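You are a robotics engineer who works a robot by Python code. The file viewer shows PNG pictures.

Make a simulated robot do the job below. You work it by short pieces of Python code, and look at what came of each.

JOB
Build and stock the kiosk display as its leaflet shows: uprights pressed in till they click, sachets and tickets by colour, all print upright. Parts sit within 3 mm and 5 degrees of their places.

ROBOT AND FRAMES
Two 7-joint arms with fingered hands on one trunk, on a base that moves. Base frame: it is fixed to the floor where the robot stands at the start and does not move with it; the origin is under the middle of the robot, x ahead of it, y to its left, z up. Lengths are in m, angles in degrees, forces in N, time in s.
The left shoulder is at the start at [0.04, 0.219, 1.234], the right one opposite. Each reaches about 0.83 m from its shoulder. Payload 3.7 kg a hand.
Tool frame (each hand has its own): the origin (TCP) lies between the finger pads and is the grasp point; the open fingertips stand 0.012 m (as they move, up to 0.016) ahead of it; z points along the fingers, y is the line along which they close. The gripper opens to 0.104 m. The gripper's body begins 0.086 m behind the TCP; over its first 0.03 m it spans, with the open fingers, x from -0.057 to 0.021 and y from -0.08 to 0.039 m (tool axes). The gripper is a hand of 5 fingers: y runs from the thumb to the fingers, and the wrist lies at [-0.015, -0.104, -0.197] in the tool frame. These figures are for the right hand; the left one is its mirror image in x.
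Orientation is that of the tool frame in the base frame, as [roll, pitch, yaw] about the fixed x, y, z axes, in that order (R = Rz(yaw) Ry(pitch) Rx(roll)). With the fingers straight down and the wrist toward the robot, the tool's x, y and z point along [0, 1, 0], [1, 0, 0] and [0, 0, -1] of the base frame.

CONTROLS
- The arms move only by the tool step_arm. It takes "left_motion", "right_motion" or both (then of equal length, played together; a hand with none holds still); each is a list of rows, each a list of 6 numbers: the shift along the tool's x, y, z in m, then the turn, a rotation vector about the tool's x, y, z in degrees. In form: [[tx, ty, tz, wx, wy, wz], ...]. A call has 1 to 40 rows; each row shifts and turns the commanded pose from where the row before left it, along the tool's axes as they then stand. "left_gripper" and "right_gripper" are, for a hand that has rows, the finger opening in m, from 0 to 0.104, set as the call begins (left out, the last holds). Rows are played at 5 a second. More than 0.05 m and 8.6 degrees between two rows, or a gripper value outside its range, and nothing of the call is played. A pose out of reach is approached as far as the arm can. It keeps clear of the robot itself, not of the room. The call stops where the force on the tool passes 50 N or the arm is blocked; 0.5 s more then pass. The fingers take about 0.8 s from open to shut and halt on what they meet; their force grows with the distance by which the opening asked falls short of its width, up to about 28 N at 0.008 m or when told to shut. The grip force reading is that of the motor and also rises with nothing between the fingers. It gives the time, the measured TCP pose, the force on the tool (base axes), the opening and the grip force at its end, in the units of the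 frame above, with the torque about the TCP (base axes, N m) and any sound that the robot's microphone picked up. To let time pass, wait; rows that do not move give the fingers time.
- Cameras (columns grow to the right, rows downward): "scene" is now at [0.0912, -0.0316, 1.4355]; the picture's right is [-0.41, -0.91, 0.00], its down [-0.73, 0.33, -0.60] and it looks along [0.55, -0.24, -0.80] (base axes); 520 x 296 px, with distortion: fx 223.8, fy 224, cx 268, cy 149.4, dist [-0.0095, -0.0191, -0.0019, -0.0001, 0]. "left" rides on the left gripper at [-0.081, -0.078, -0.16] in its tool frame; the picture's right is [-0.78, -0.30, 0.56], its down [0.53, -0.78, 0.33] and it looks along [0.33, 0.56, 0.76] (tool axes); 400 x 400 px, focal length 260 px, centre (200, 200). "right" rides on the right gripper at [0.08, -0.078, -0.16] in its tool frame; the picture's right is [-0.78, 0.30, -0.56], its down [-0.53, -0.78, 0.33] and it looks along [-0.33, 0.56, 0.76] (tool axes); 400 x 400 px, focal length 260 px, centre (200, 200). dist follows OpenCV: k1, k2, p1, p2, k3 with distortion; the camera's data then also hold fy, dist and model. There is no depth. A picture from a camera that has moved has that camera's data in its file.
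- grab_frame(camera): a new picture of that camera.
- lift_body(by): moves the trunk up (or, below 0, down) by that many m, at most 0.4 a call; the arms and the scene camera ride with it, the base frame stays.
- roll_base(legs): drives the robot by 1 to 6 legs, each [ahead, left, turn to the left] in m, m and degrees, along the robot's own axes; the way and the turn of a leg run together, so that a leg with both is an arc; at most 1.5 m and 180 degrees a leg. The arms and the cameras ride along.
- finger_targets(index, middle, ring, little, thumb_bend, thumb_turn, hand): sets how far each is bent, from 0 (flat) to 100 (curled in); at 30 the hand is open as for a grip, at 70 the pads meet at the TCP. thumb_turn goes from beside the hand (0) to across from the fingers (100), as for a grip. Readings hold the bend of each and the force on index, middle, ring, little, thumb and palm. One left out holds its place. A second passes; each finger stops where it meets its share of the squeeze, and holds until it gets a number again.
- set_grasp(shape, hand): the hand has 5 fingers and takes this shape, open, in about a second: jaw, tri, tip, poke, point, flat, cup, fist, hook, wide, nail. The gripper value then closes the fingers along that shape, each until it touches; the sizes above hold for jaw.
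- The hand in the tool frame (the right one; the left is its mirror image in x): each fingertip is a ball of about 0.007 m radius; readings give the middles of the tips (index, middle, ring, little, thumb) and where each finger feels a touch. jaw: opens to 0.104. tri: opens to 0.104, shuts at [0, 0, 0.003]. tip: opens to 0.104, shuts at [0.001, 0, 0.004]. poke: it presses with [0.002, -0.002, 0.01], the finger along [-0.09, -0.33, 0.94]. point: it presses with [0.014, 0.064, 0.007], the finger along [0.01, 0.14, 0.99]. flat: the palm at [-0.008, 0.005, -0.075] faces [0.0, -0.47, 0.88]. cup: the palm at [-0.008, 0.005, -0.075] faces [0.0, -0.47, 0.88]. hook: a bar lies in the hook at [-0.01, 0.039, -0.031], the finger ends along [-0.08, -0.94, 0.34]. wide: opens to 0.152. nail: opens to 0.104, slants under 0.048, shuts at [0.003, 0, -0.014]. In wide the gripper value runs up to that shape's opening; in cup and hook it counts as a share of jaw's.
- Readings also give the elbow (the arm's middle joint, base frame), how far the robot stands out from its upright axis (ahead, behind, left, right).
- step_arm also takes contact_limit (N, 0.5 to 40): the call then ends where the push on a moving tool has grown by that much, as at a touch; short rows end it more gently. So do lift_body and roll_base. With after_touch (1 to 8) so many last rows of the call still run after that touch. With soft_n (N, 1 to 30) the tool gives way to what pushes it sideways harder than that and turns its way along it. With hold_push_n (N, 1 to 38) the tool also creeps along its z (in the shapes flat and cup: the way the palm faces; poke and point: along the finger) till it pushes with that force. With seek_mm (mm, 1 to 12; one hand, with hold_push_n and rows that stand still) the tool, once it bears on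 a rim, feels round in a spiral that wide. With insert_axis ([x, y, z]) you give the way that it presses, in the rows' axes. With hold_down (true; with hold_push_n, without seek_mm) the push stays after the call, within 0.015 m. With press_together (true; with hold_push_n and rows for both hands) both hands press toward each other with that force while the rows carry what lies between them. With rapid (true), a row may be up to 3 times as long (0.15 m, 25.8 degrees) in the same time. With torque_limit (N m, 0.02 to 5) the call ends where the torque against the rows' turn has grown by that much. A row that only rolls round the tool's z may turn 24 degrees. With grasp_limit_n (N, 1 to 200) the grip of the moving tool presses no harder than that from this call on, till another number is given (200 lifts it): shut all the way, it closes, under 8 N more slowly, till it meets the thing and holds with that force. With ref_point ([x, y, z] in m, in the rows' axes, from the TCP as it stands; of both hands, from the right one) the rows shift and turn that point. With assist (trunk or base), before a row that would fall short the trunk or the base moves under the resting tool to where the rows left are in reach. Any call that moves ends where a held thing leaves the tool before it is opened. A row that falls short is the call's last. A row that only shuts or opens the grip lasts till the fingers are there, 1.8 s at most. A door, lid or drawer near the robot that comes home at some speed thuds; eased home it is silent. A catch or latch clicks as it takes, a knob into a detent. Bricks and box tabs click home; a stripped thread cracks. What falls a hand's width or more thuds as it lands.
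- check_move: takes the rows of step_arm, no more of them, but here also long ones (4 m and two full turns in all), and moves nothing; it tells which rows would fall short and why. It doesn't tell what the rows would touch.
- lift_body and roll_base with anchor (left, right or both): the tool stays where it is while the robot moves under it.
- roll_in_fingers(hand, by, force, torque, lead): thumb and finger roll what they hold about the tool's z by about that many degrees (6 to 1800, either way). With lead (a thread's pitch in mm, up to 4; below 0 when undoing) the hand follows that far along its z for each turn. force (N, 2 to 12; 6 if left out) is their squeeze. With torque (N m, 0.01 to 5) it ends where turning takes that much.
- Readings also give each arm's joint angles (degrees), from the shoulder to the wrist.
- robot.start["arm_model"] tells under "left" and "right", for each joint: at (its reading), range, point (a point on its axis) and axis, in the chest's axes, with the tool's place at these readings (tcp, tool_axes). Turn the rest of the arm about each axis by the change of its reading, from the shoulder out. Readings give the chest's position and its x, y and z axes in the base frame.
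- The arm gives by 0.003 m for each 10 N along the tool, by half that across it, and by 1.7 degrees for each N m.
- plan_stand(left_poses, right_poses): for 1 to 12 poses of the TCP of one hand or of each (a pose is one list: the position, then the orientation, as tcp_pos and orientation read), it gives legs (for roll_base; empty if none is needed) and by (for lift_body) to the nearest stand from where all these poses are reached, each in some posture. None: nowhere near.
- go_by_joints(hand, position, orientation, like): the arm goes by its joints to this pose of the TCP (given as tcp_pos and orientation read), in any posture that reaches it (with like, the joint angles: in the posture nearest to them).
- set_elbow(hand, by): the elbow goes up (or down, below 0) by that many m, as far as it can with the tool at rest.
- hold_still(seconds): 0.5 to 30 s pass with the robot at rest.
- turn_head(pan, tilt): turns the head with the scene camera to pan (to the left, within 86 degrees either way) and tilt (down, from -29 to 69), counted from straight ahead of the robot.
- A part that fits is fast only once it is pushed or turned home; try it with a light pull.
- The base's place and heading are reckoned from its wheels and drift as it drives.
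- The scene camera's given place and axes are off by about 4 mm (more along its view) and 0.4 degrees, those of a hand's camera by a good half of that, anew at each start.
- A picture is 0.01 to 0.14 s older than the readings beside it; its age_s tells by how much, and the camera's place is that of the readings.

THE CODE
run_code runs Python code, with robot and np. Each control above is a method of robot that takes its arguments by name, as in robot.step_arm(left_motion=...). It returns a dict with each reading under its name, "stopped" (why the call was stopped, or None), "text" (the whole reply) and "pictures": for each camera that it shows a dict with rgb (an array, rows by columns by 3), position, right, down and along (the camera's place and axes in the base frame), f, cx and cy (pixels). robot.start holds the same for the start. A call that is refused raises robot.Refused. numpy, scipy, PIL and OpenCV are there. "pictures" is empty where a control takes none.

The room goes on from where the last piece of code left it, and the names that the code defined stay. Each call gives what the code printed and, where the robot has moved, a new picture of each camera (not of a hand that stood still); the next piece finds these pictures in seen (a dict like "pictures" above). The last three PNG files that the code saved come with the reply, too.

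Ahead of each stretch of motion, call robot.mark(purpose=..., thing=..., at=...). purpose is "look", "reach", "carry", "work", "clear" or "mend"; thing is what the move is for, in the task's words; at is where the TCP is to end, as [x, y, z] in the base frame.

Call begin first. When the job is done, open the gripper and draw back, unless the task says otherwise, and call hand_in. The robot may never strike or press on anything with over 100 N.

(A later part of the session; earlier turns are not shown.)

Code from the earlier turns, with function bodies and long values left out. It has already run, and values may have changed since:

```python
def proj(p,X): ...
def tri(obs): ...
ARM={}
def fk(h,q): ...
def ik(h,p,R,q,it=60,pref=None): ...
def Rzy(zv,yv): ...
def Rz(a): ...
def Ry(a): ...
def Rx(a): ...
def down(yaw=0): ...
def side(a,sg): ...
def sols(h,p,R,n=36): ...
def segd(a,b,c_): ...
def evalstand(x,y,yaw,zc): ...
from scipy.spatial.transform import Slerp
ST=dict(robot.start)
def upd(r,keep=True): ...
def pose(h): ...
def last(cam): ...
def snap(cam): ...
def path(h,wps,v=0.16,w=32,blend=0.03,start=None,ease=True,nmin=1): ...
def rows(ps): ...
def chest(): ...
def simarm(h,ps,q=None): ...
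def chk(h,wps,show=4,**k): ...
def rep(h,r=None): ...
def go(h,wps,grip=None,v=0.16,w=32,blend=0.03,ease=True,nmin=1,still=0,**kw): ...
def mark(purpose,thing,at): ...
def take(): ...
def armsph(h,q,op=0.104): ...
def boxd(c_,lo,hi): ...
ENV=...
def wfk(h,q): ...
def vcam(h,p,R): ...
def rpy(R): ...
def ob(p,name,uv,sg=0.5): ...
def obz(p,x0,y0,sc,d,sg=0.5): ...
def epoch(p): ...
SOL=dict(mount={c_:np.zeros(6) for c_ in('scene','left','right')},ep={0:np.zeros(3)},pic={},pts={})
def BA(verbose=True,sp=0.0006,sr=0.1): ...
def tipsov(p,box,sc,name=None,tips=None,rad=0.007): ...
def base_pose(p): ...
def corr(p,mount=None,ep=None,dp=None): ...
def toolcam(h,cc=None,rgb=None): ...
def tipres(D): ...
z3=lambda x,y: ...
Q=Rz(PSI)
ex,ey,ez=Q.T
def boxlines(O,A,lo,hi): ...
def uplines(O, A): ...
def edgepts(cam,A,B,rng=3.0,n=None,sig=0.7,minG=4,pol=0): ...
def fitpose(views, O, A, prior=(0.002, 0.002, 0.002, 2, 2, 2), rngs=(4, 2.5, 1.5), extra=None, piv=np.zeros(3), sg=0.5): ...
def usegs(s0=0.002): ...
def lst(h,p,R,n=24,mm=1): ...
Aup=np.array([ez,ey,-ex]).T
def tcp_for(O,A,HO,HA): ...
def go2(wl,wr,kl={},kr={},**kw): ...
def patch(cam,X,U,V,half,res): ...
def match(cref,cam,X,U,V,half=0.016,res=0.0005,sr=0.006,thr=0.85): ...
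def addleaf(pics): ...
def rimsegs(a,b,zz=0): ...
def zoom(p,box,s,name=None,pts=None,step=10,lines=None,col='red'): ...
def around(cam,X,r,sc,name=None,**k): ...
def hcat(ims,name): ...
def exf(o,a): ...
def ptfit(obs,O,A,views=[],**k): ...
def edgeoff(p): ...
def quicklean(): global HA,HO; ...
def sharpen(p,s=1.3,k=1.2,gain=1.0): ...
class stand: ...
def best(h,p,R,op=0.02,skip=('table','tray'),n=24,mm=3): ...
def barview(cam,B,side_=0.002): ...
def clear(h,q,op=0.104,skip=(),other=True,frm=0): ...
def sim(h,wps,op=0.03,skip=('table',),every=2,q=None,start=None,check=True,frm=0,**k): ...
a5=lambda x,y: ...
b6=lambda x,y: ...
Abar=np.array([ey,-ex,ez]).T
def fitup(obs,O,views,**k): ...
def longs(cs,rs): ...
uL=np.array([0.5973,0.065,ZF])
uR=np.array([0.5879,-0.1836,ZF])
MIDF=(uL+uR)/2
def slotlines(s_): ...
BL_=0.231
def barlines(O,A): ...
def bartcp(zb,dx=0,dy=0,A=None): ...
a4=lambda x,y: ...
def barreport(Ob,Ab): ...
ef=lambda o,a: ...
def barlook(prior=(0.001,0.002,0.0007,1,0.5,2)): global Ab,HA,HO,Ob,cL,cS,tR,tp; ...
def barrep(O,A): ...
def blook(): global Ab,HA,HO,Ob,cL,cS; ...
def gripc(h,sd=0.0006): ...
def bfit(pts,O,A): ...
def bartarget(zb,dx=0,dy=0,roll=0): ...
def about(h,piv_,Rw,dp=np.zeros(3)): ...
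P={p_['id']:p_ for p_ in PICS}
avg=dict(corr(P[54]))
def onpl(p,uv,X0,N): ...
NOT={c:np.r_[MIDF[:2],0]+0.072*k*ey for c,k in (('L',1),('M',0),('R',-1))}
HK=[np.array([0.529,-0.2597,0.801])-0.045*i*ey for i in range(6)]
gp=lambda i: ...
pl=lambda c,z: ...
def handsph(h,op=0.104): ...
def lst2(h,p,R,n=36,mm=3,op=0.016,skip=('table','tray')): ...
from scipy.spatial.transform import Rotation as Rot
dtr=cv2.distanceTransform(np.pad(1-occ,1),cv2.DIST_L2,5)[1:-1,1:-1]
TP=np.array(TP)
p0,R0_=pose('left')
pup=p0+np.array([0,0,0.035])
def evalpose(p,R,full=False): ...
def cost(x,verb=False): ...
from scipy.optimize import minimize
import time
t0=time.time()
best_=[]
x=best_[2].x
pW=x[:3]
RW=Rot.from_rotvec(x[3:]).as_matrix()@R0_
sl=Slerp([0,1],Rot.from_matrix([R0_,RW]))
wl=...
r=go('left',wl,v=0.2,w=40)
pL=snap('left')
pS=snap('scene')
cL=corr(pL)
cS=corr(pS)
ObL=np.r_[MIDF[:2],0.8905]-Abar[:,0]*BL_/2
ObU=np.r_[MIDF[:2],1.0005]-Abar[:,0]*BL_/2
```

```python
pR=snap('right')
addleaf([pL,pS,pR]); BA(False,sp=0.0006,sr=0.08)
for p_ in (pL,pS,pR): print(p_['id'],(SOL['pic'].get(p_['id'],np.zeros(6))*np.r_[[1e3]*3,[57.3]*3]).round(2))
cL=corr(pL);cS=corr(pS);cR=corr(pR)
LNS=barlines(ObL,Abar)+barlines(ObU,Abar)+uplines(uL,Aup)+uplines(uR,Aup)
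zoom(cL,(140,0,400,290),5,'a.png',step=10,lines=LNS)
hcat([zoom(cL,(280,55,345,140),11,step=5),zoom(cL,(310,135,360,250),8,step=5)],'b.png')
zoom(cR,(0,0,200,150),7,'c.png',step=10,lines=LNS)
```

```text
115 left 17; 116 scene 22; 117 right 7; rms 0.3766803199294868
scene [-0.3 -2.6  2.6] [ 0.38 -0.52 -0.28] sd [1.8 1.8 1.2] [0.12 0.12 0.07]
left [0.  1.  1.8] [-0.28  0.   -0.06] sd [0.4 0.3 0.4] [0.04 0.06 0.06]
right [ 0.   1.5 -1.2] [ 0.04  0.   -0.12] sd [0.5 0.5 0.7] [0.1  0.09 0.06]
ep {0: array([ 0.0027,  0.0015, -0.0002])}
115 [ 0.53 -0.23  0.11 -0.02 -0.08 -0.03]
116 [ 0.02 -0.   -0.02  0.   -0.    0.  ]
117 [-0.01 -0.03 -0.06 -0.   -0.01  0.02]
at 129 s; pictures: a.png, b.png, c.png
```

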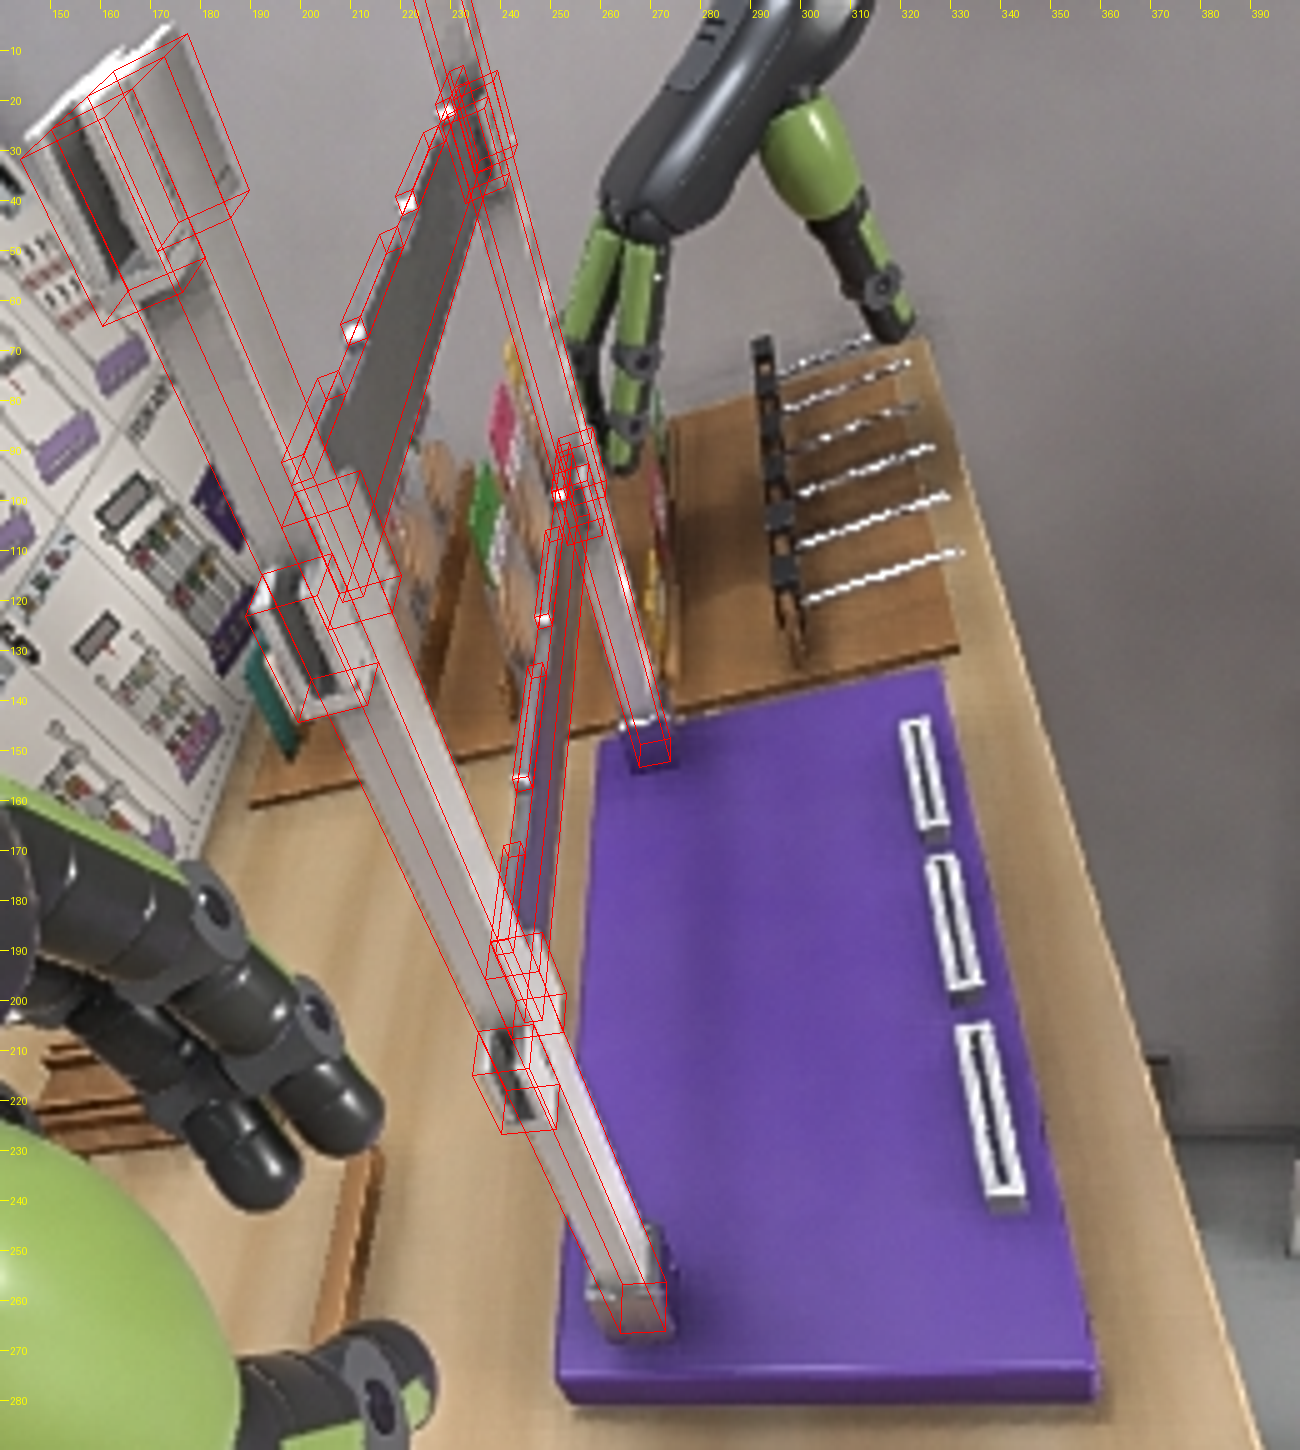

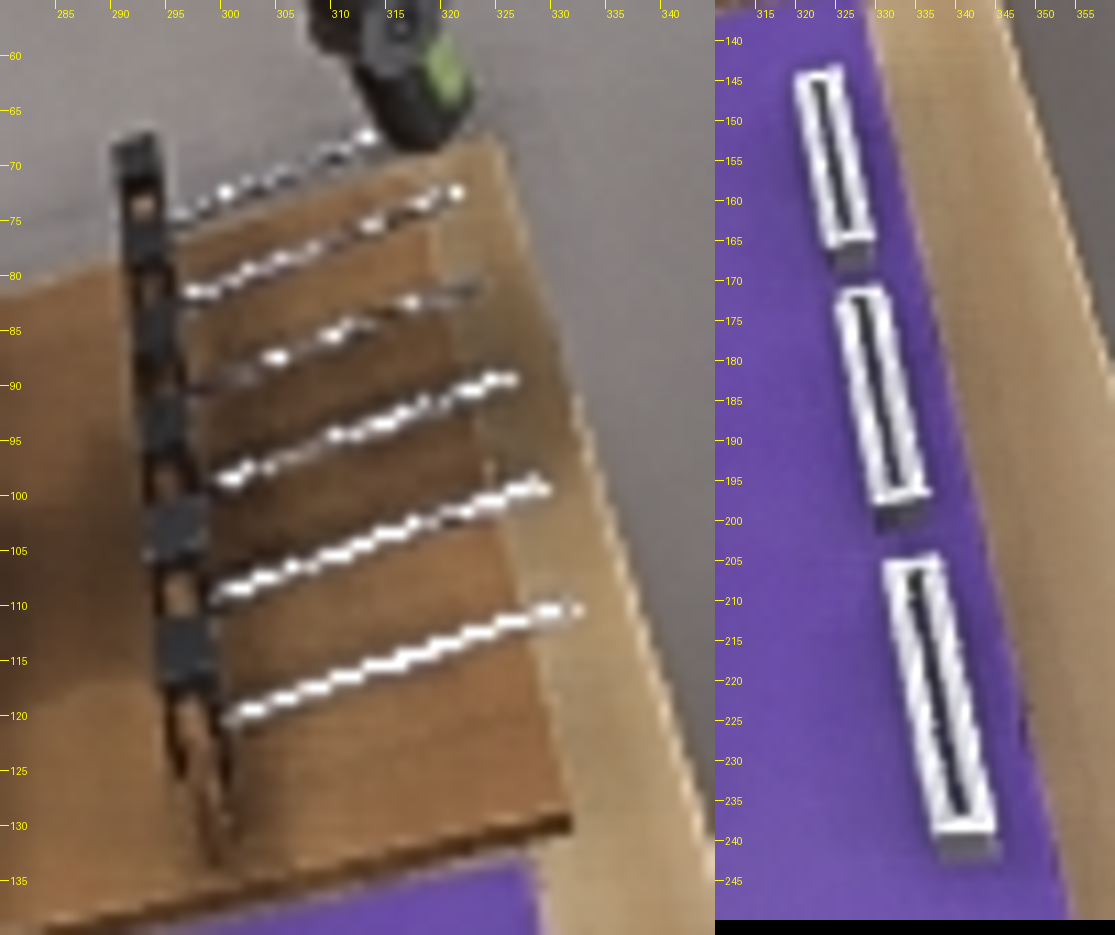

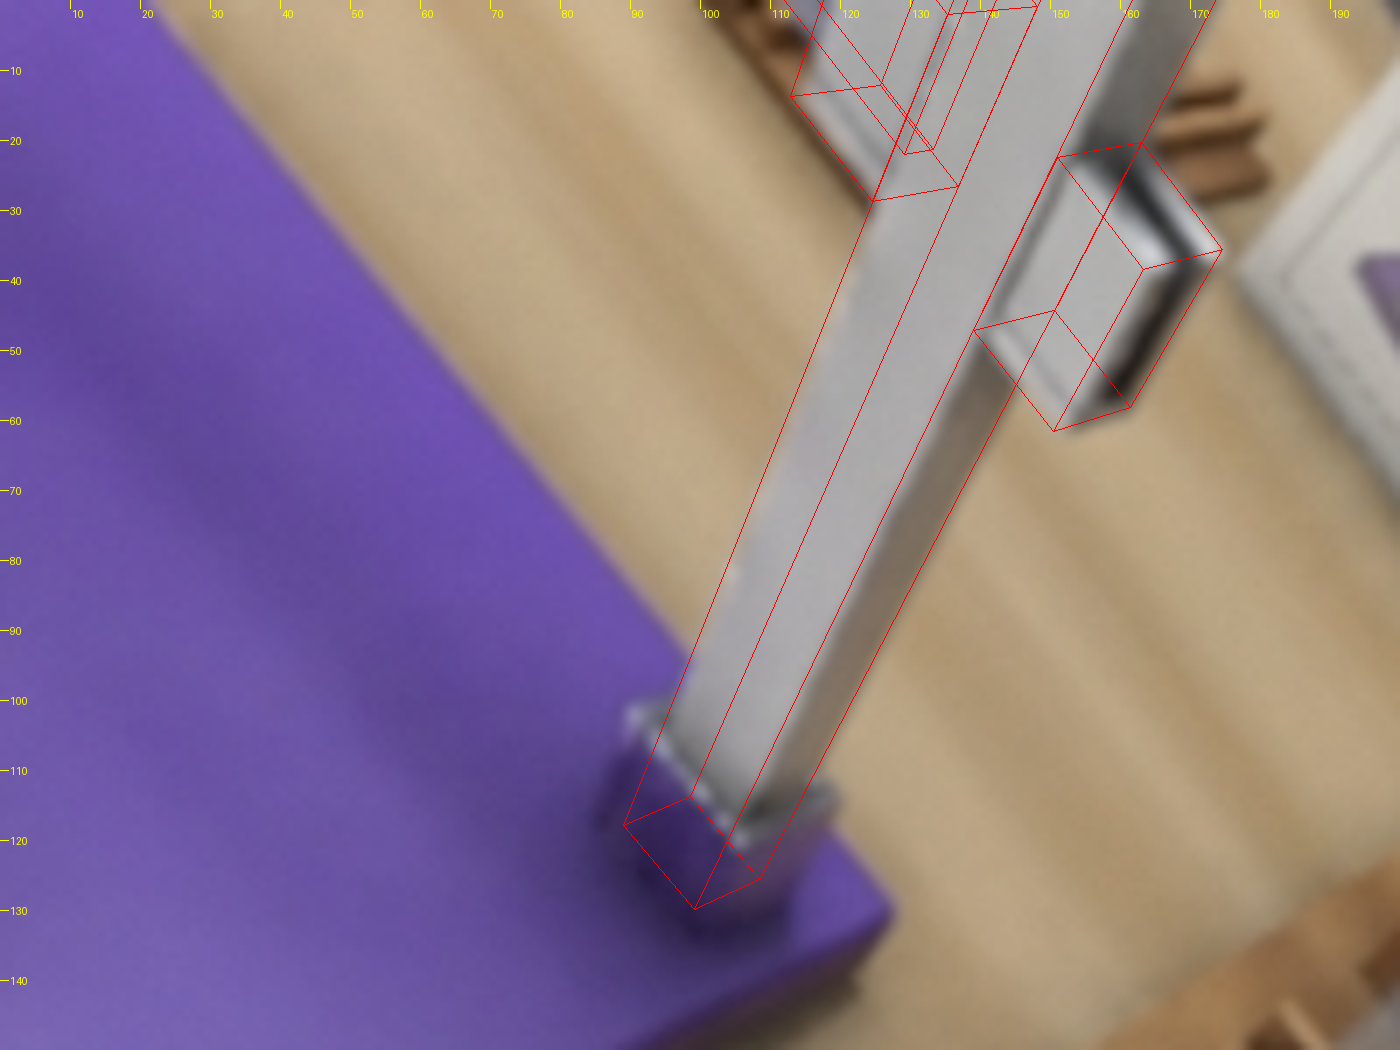

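```python
LREF=cL
tipsL=[(332.7,110.2),(330,99.2),(326.8,89.2),(324,80.5),(322,72.3)]
rootsL=[(300.2,120.2),(299,109.3),(298.5,99),(297.5,90.5),(296.5,82.3)]
ca=corr(P[54]); ca['rgb']=avg['rgb']
tipsR=[(43.8,258.3),(87.8,302.3),(127.8,345.3),(166.2,385.8)]
rootsR=[(107,212.8),(141,250),(172,287),None,(231.5,353.5)]
for i in range(4): print('tip',i,tri([(cL,tipsL[i]),(ca,tipsR[i])]))
for i in (0,1,2,4): print('root',i,tri([(cL,rootsL[i]),(ca,rootsR[i])]))
PEG0=np.array([-0.005,0,-0.020]); PEG1=np.array([-0.0643,0,-0.011])
def hooklines(O,A,lip=0.015):
    L=boxlines(O,A,(-0.005,-0.01,-0.005),(0.005,0.01,0))+boxlines(O,A,(-0.005,-0.01,-0.025),(-0.0025,0.01,-0.005))
    if lip: L+=boxlines(O,A,(0.0025,-0.01,-lip),(0.005,0.01,-0.005))
    return L+[(O+A@PEG0,O+A@PEG1)]
HL=sum([hooklines(h_,Q) for h_ in HK],[])
hcat([zoom(cL,(280,55,345,140),11,step=5,lines=HL),zoom(ca,(30,180,200,350),6,step=10,lines=HL)],'a.png')
```

```text
tip 0 (array([ 0.4642, -0.2567,  0.7889]), [array([-0.09,  0.  ]), array([-0.24,  0.13])])
tip 1 (array([ 0.4627, -0.3016,  0.789 ]), [array([-0.52,  0.01]), array([-1.27,  0.86])])
tip 2 (array([ 0.4611, -0.3466,  0.7894]), [array([-0.16,  0.  ]), array([-0.37,  0.3 ])])
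tip 3 (array([ 0.4597, -0.3921,  0.7888]), [array([0.01, 0.  ]), array([ 0.01, -0.01])])
root 0 (array([ 0.5248, -0.2599,  0.7839]), [array([0.2 , 0.04]), array([ 0.43, -0.22])])
root 1 (array([ 0.5233, -0.3045,  0.7842]), [array([0.03, 0.01]), array([ 0.07, -0.04])])
root 2 (array([ 0.5201, -0.3488,  0.785 ]), [array([0.08, 0.02]), array([ 0.18, -0.11])])
root 4 (array([ 0.517 , -0.4368,  0.7849]), [array([0.02, 0.01]), array([ 0.04, -0.03])])
at 129 s; pictures: a.png
```

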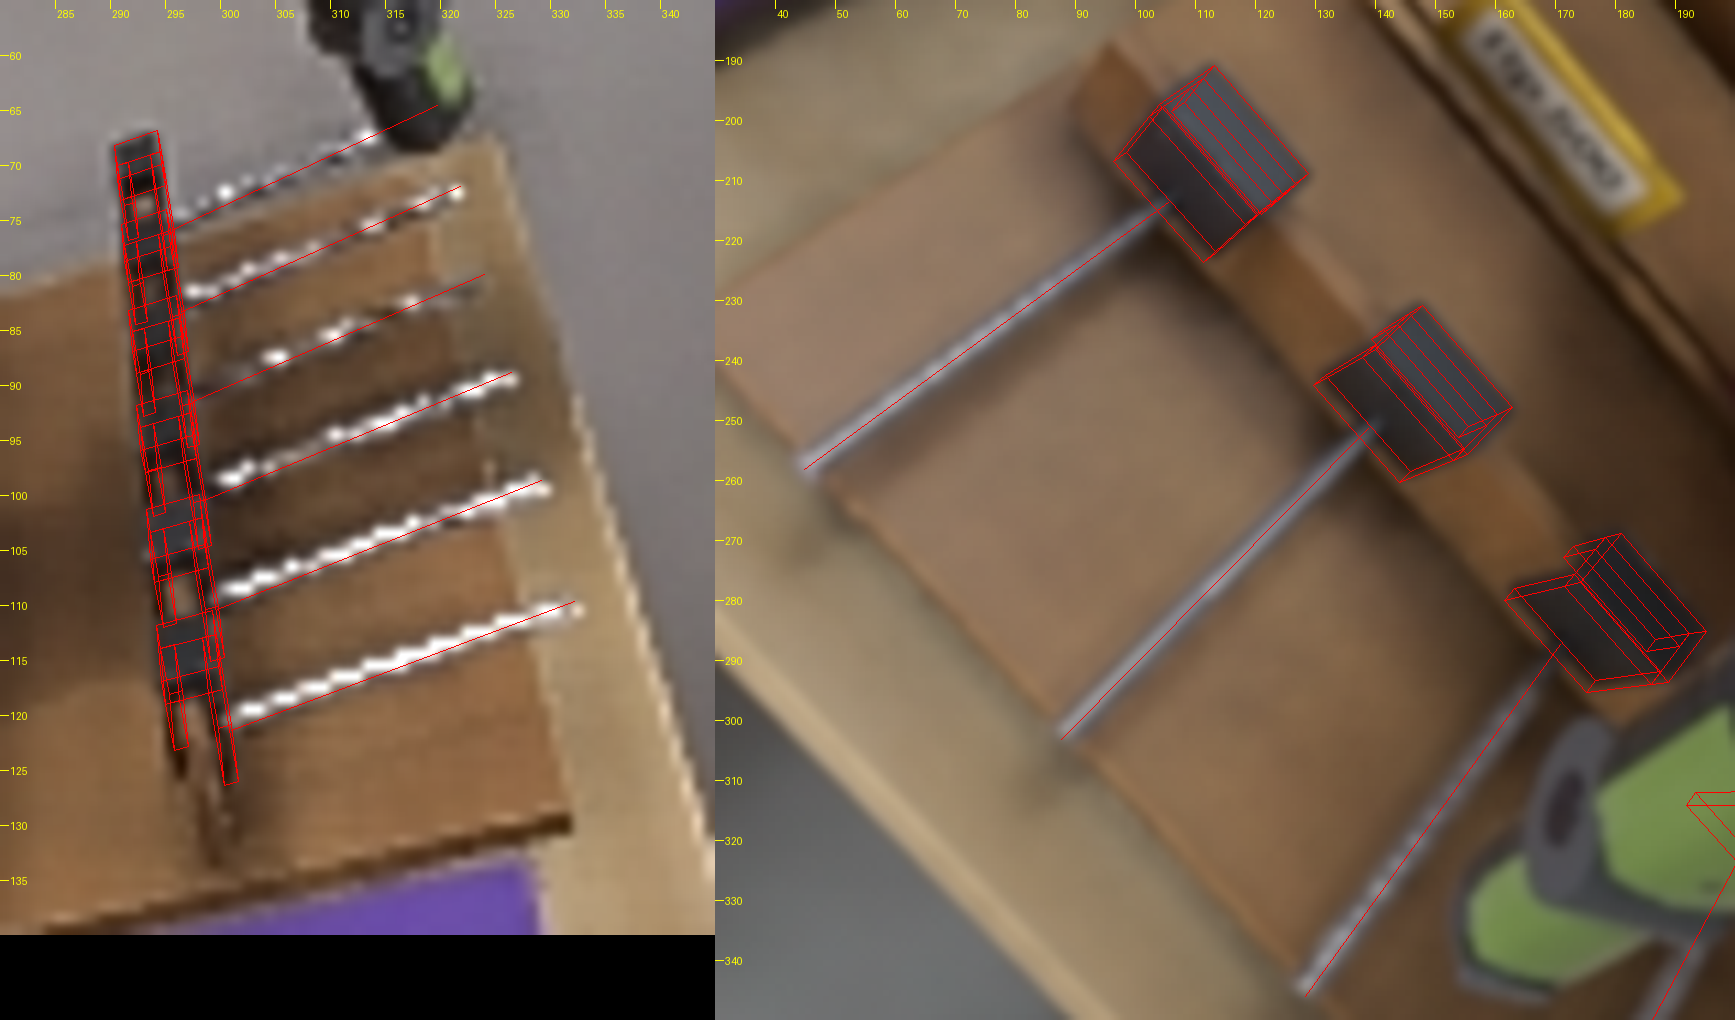

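```python
PEG0=np.array([-0.005,0,-0.018]); PEG1=np.array([-0.0648,0,-0.0122])
HK=[np.array([0.5292,-0.2595,0.801])-0.0449*i*(Rz(0.1)@ey) for i in range(6)]
GP=PEG0+(PEG1-PEG0)*0.017/0.06     # grasp point on the peg, hook frame
TIPC=np.array([0.0005,0,0.0032])
def pegtcp(O,A,R): return O+A@GP-R@TIPC
for i in range(6): ENV['hook%d'%i]=(HK[i]+[-0.006,-0.011,-0.03],HK[i]+[0.006,0.011,0]); 
ENV['tickets']=(np.array([0.573,-0.485,0.76]),np.array([0.587,-0.263,0.798]))
ENV['tray']=([0.632,-0.51,0.75],[0.71,-0.26,0.86])
def jline(h,q1,op,n=8,q0=None,skip=('table',)):
    q0=np.array(ST[h+'_joint angles']) if q0 is None else q0
    for u in np.linspace(0,1,n):
        q=q0+(np.array(q1)-q0)*u; p,R=wfk(h,q); print('  ',p.round(3),q.round(),clear(h,q,op,skip))
Rp1=Q@Rx(-10)@side(40,1)
g1=pegtcp(HK[0],Q,Rp1); pre=g1+np.array([-0.012,0,0.05])
lst2('right',pre,Rp1,op=0.104,skip=('table',))
```

```text
[  78   79 -127  119   70   -5  -76] 19 [ 0.2  -0.46  1.21] (-0.11, 'post:32') (-0.11, 'post:32')
    [ 32  80 -76 119  79 -14 -90] 25 [ 0.17 -0.45  1.18] (-0.105, 'post:32') (-0.105, 'post:32')
    [ -2  76 -37 119  79 -23 -95] 25 [ 0.14 -0.44  1.15] (-0.093, 'post:32') (-0.093, 'post:32')
    [-15  68 -19 119  78 -32 -99] 25 [ 0.12 -0.42  1.11] (-0.076, 'post:32') (-0.076, 'post:32')
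    [ -20   60   -9  119   76  -40 -102] 25 [ 0.1  -0.4   1.08] (-0.053, 'post:32') (-0.053, 'post:32')
    [ -21   52   -3  119   74  -49 -105] 25 [ 0.09 -0.37  1.05] (-0.025, 'post:32') (-0.025, 'post:32')
    [ -21   44    3  119   72  -57 -109] 25 [ 0.08 -0.34  1.02] (0.006, 'post:32') (0.006, 'post:32')
    [ -20   35    8  119   69  -66 -112] 25 [ 0.08 -0.3   0.99] (0.031, 'post:27') (0.031, 'post:27')
    [ -18   27   13  119   65  -74 -116] 25 [ 0.09 -0.27  0.97] (0.037, 'dbase:0') (0.042, 'post:28')
    [ -16   19   17  119   62  -82 -120] 25 [ 0.11 -0.23  0.95] (0.037, 'dbase:0') (0.05, 'post:28')
    [ -13   11   22  119   57  -90 -124] 25 [ 0.13 -0.2   0.93] (0.037, 'dbase:0') (0.058, 'post:28')
    [ -10    4   27  119   53  -97 -129] 18 [ 0.15 -0.16  0.92] (0.037, 'dbase:0') (0.067, 'post:28')
    [  -6   -3   33  119   47 -104 -135] 11 [ 0.18 -0.13  0.92] (0.037, 'dbase:0') (0.07, 'post:29')
    [  81  -19  130  119  -48 -103  128] 4 [ 0.51 -0.12  1.18] (0.038, 'dbase:0') (0.069, 'upR:25')
    [ 87 -13 138 119 -53 -96 122] 9 [ 0.51 -0.15  1.21] (0.038, 'dbase:0') (0.07, 'post:29')
at 129 s; pictures: none, as the robot has not moved
```

```python
qpre=np.array([-16,20,17,119,62,-81,-120.])
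C,Rc=chest(); qpre,_=ik('right',Rc.T@(pre-C),Rc.T@Rp1,qpre)
jline('right',qpre,0.104)
SEAT={(c,row):NOT[c]+np.array([0,0,z+0.005]) for c in 'LMR' for row,z in ((0,0.9125),(1,1.0225))}
p1=pegtcp(SEAT['L',0],Q,Rp1)
wps=[(g1,Rp1),(g1+[0,0,0.04],Rp1),(np.array([0.505,-0.2,0.875]),Rp1),(p1+[-0.045,-0.03,0.03],Rp1),(p1+[-0.012,0,0.024],Rp1),(p1,Rp1)]
q_,st_=sim('right',wps,q=qpre,start=(pre,Rp1),op=0.01,every=1,skip=('table','hook0'))
```

```text
[ 0.528 -0.321  0.854] [ -2.  26.  14. 111.  49. -81. -31.] (0.031, 'post:27')
   [ 0.52  -0.314  0.847] [ -4.  26.  14. 112.  51. -81. -44.] (0.032, 'post:27')
   [ 0.513 -0.306  0.842] [ -6.  25.  15. 113.  52. -81. -57.] (0.034, 'post:27')
   [ 0.507 -0.298  0.838] [ -8.  24.  15. 114.  54. -81. -69.] (0.026, 'hook0:0')
   [ 0.503 -0.289  0.836] [-10.  23.  16. 115.  56. -81. -82.] (0.023, 'hook0:0')
   [ 0.499 -0.28   0.835] [-12.  22.  16. 117.  58. -81. -94.] (0.028, 'hook0:0')
   [ 0.496 -0.269  0.835] [ -14.   21.   16.  118.   60.  -81. -107.] (0.038, 'hook0:0')
   [ 0.494 -0.258  0.837] [ -16.   20.   17.  119.   62.  -81. -119.] (0.037, 'dbase:0')
   [ 0.494 -0.258  0.837] [ -16   20   17  119   62  -81 -119] e0.000 E [ 0.11 -0.24  0.95] (0.042, 'hook1:12')
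   [ 0.495 -0.258  0.832] [ -16   20   16  118   62  -81 -120] e0.000 E [ 0.11 -0.23  0.95] (0.038, 'hook1:12')
   [ 0.499 -0.258  0.815] [ -16   19   15  115   61  -79 -123] e0.000 E [ 0.11 -0.23  0.94] (0.026, 'hook1:12')
   [ 0.504 -0.258  0.796] [ -15   18   14  111   60  -77 -125] e0.000 E [ 0.11 -0.23  0.94] (0.02, 'hook1:12')
   [ 0.506 -0.258  0.816] [ -15   19   15  114   60  -79 -122] e0.000 E [ 0.11 -0.23  0.94] (0.024, 'hook1:12')
   [ 0.505 -0.243  0.84 ] [ -14   19   14  120   59  -81 -117] e0.000 E [ 0.12 -0.23  0.94] (0.048, 'hook1:12')
   [ 0.505 -0.22   0.859] [ -14   18   12  125   56  -83 -112] e0.000 E [ 0.12 -0.22  0.94] (0.057, 'upR:10')
   [ 0.506 -0.195  0.875] [ -14   16    9  130   53  -85 -107] e0.000 E [ 0.12 -0.22  0.94] (0.056, 'upR:10')
   [ 0.509 -0.167  0.886] [ -13   14    5  133   48  -86 -103] e0.000 E [ 0.13 -0.2   0.93] (0.054, 'upR:10')
   [ 0.512 -0.139  0.895] [-11  12   0 135  43 -88 -99] e0.000 E [ 0.14 -0.19  0.93] (0.059, 'upR:12')
   [ 0.516 -0.11   0.904] [-10   9  -6 137  37 -89 -96] e0.000 E [ 0.15 -0.18  0.92] (0.061, 'barL:12')
   [ 0.519 -0.081  0.913] [ -9   6 -12 138  31 -91 -93] e0.000 E [ 0.16 -0.16  0.92] (0.056, 'barU:10')
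   [ 0.522 -0.053  0.922] [ -7   3 -17 139  25 -92 -90] e0.000 E [ 0.17 -0.14  0.92] (0.05, 'barU:10')
   [ 0.527 -0.025  0.93 ] [ -5  -1 -23 138  20 -94 -87] e0.000 E [ 0.18 -0.13  0.92] (0.043, 'barU:10')
   [ 0.542 -0.002  0.931] [ -3  -4 -27 135  16 -93 -86] e0.000 E [ 0.2  -0.11  0.92] (0.028, 'barU:10')
   [0.561 0.013 0.923] [ -1  -6 -28 130  14 -90 -86] e0.000 E [ 0.21 -0.1   0.92] (0.015, 'upL:10')
   [0.569 0.014 0.909] [ -1  -5 -28 127  14 -87 -87] e0.000 E [ 0.21 -0.1   0.92] (0.007, 'barL:12')
   [0.572 0.014 0.904] [ -1  -5 -28 126  15 -86 -87] e0.000 E [ 0.21 -0.11  0.92] (0.005, 'barL:12')
at 129 s; pictures: none, as the robot has not moved
```

```python
mark('reach','hook 1',pre)
r=upd(robot.set_grasp(shape='tip',hand='right')); print(ST['right_fingertips'])
r=upd(robot.go_by_joints(hand='right',position=[float(x) for x in pre],orientation=[float(x) for x in rpy(Rp1)],like=[float(x) for x in qpre])); rep('right',r)
def look3():
    global cL,cS,cR
    cL=corr(snap('left')); cS=corr(snap('scene')); cR=corr(snap('right'))
look3()
HL=sum([hooklines(h_,Q,0.021) for h_ in HK],[])
zoom(cR,(0,0,400,400),3,'a.png',step=20,lines=HL)
```

```text
[[-0.0004, 0.0586, 0.0027], [-0.009, -0.0025, -0.0424], [-0.0256, -0.0089, -0.0512], [-0.0374, -0.0089, -0.0562], [-0.0002, -0.0586, 0.0025]]
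right t 133.3 stop: None p [0.494, -0.2581, 0.8432] o [-167.0, 39.3, -173.8] F [-0.3, 0.0, -0.1] M [0.04, 0.0, -0.05] w 0.0977 g 0.1 ff [0.1, 0.1, 0.0, 0.0, 0.1, 0.0] 
   q [-17.3, 23.1, 15.5, 120.2, 63.5, -79.1, -117.1] E [0.1009, -0.2492, 0.9562]
at 135 s; pictures: scene, right, a.png
```

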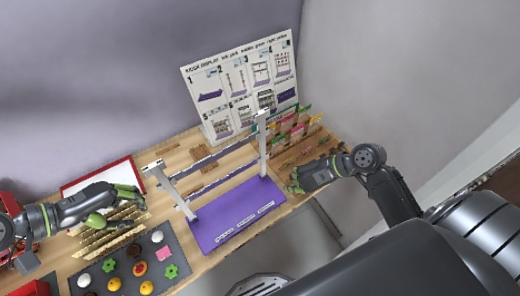

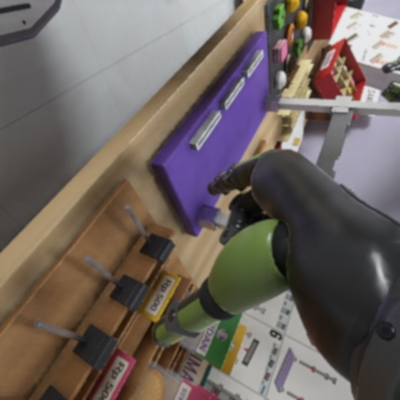

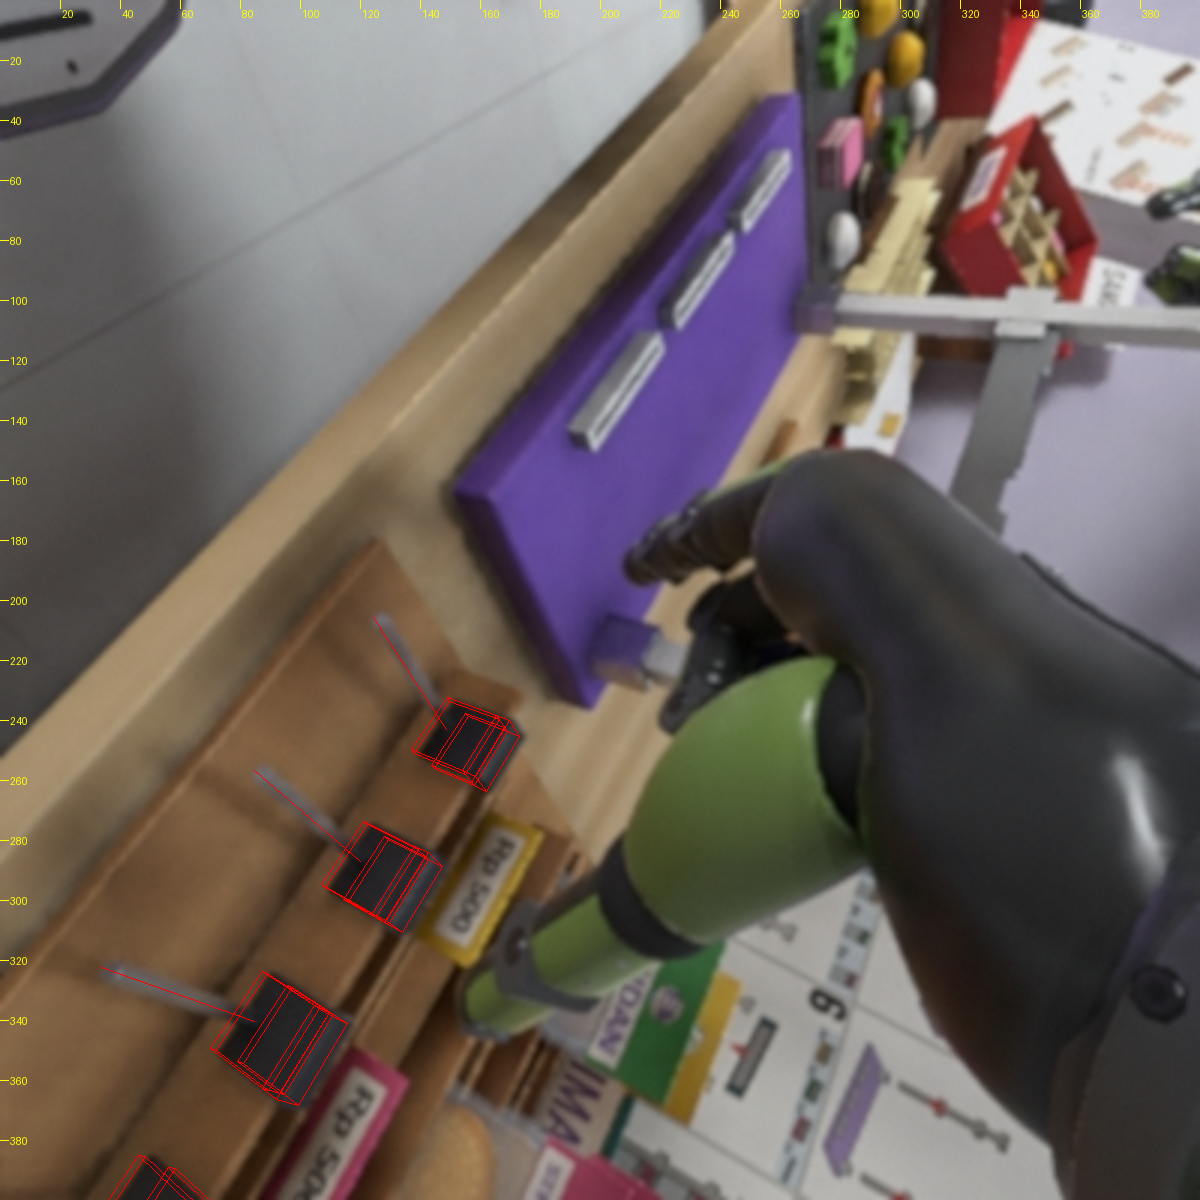

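```python
ims=[]
for gpd,Rr in ((0.017,Rp1),(0.017,Q@Rx(-10)@side(25,1)),(0.03,Q@Rx(-10)@side(25,1))):
    G=PEG0+(PEG1-PEG0)*gpd/0.06; tp=HK[0]+Q@G-Rr@TIPC
    vc=vcam('right',tp,Rr); vc['rgb']=np.ascontiguousarray(P[91]['rgb'][:,::-1])
    ims.append(zoom(vc,(140,170,280,310),4,lines=hooklines(HK[0],Q,0.021)))
hcat(ims,'a.png')
```

```text
at 135 s; pictures: a.png
```

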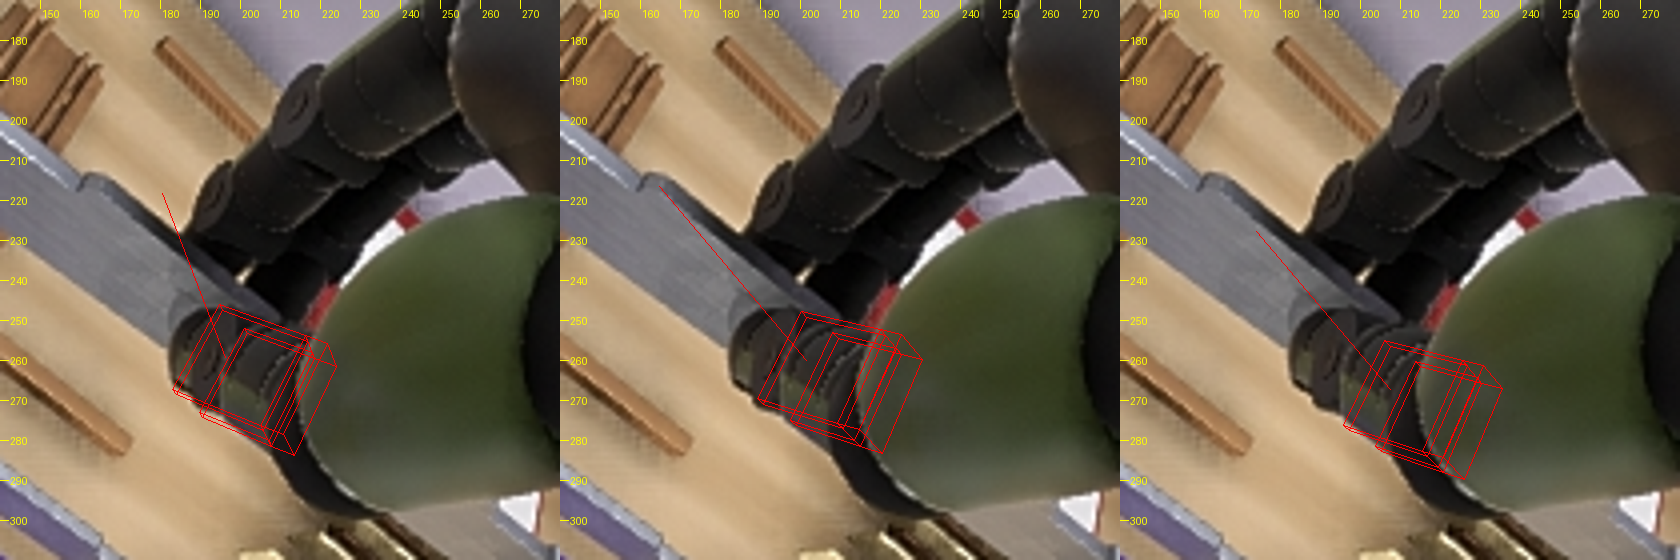

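```python
mark('reach','hook 1',g1)
r=go('right',[(g1+[-0.003,0,0.02],Rp1),(g1,Rp1)],grip=0.016,v=0.05,blend=0.01)
print(g1, ST['right_fingertips'])
look3()
zoom(cR,(130,170,280,320),7,'a.png',step=10,lines=HL)
hcat([zoom(cL,(275,70,355,150),10,step=10,lines=HL[:37]),zoom(cS,(265,150,335,210),12,step=10,lines=HL[:37])],'b.png')
```

```text
right t 138.6 stop: None p [0.5047, -0.2587, 0.7863] o [-166.9, 39.3, -173.7] F [-0.4, -0.2, 0.7] M [-0.01, 0.01, -0.01] w 0.0155 g 0.0 ff [0.0, 0.0, 0.1, 0.1, 0.1, 0.1] 
   q [-16.0, 20.4, 12.0, 110.2, 61.4, -73.3, -125.0] E [0.1069, -0.2358, 0.9458]
   >> right joints allow a turn about the tool's z of: [70.0, -200.0]
[ 0.5056 -0.2581  0.7874] [[0.0009, 0.0151, 0.0036], [-0.0087, -0.0035, -0.0472], [-0.0251, -0.007, -0.0548], [-0.0367, -0.009, -0.0623], [-0.0001, -0.0159, 0.0032]]
at 139 s; pictures: scene, right, a.png, b.png
```

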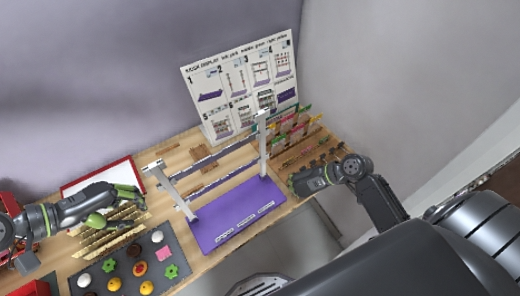

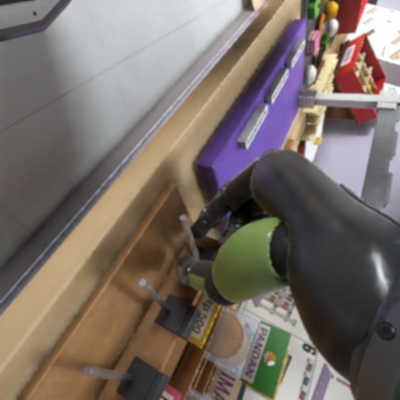

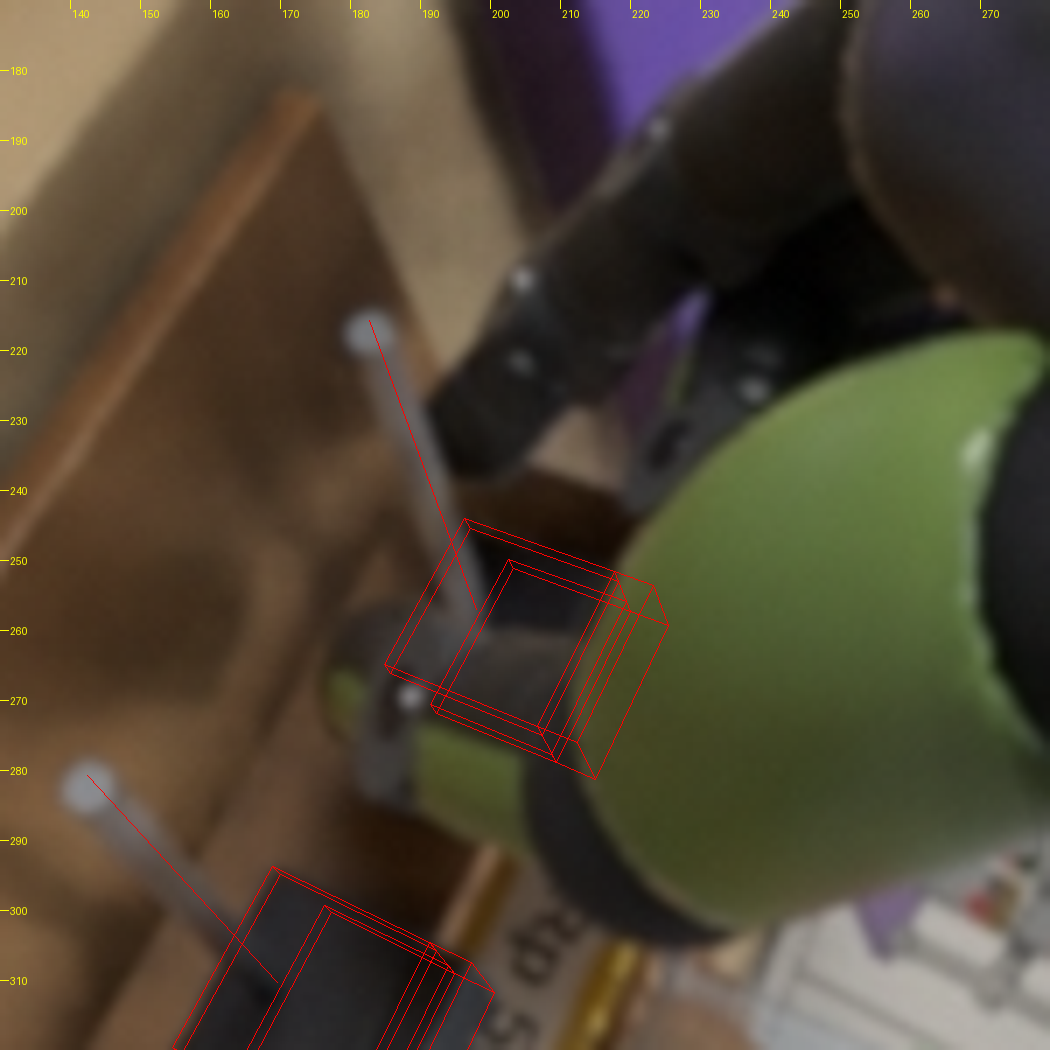

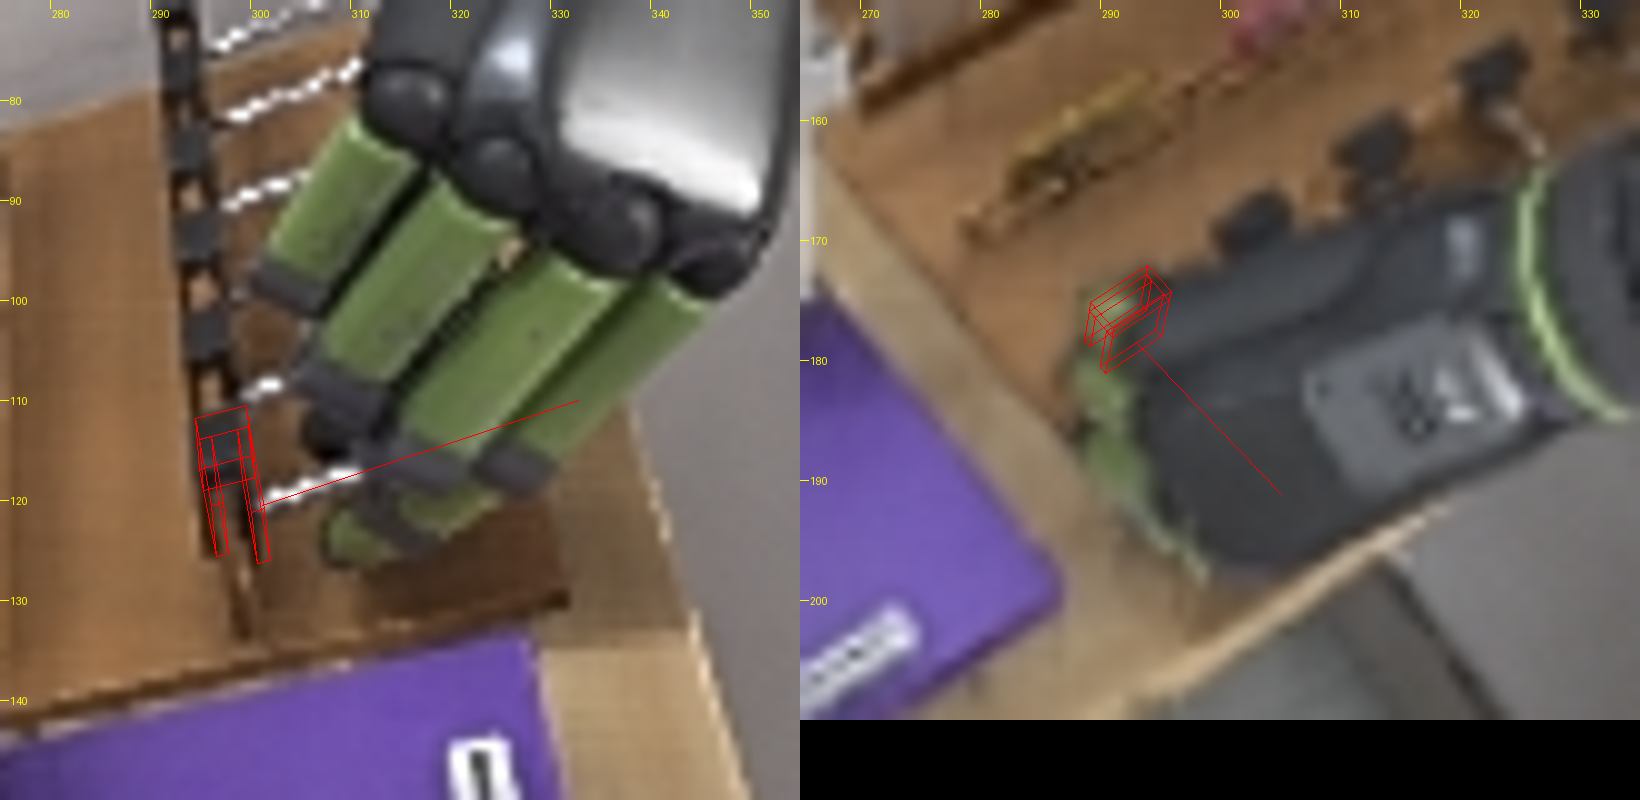

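```python
mark('reach','hook 1',g1)
r=upd(robot.step_arm(right_motion=[[0.]*6],right_gripper=0.0,grasp_limit_n=10)); rep('right',r)
print(ST['right_fingertips'],ST.get('right_touch'))
look3()
zoom(cR,(130,170,280,320),7,'a.png',step=10,lines=HL)
hcat([zoom(cL,(285,95,325,135),20,step=5),zoom(cL,(285,95,325,135),20,step=5,lines=HL[:37])],'b.png')
```

```text
right t 140.1 stop: None p [0.5046, -0.2589, 0.7863] o [-167.0, 39.3, -173.8] F [0.4, 0.0, 0.0] M [0.01, -0.01, 0.0] w 0.0 g 4.0 ff [0.0, 0.0, 0.0, 0.1, 0.1, 0.0] 
   q [-16.0, 20.4, 12.0, 110.1, 61.5, -73.3, -125.0] E [0.1069, -0.2358, 0.9458]
   >> right joints allow a turn about the tool's z of: [70.0, -200.0]
[[0.0015, 0.0046, 0.0025], [-0.008, -0.004, -0.0512], [-0.0245, -0.0073, -0.0604], [-0.0356, -0.0075, -0.0665], [-0.0012, -0.0029, 0.0017]] None
at 140 s; pictures: scene, right, a.png, b.png
```

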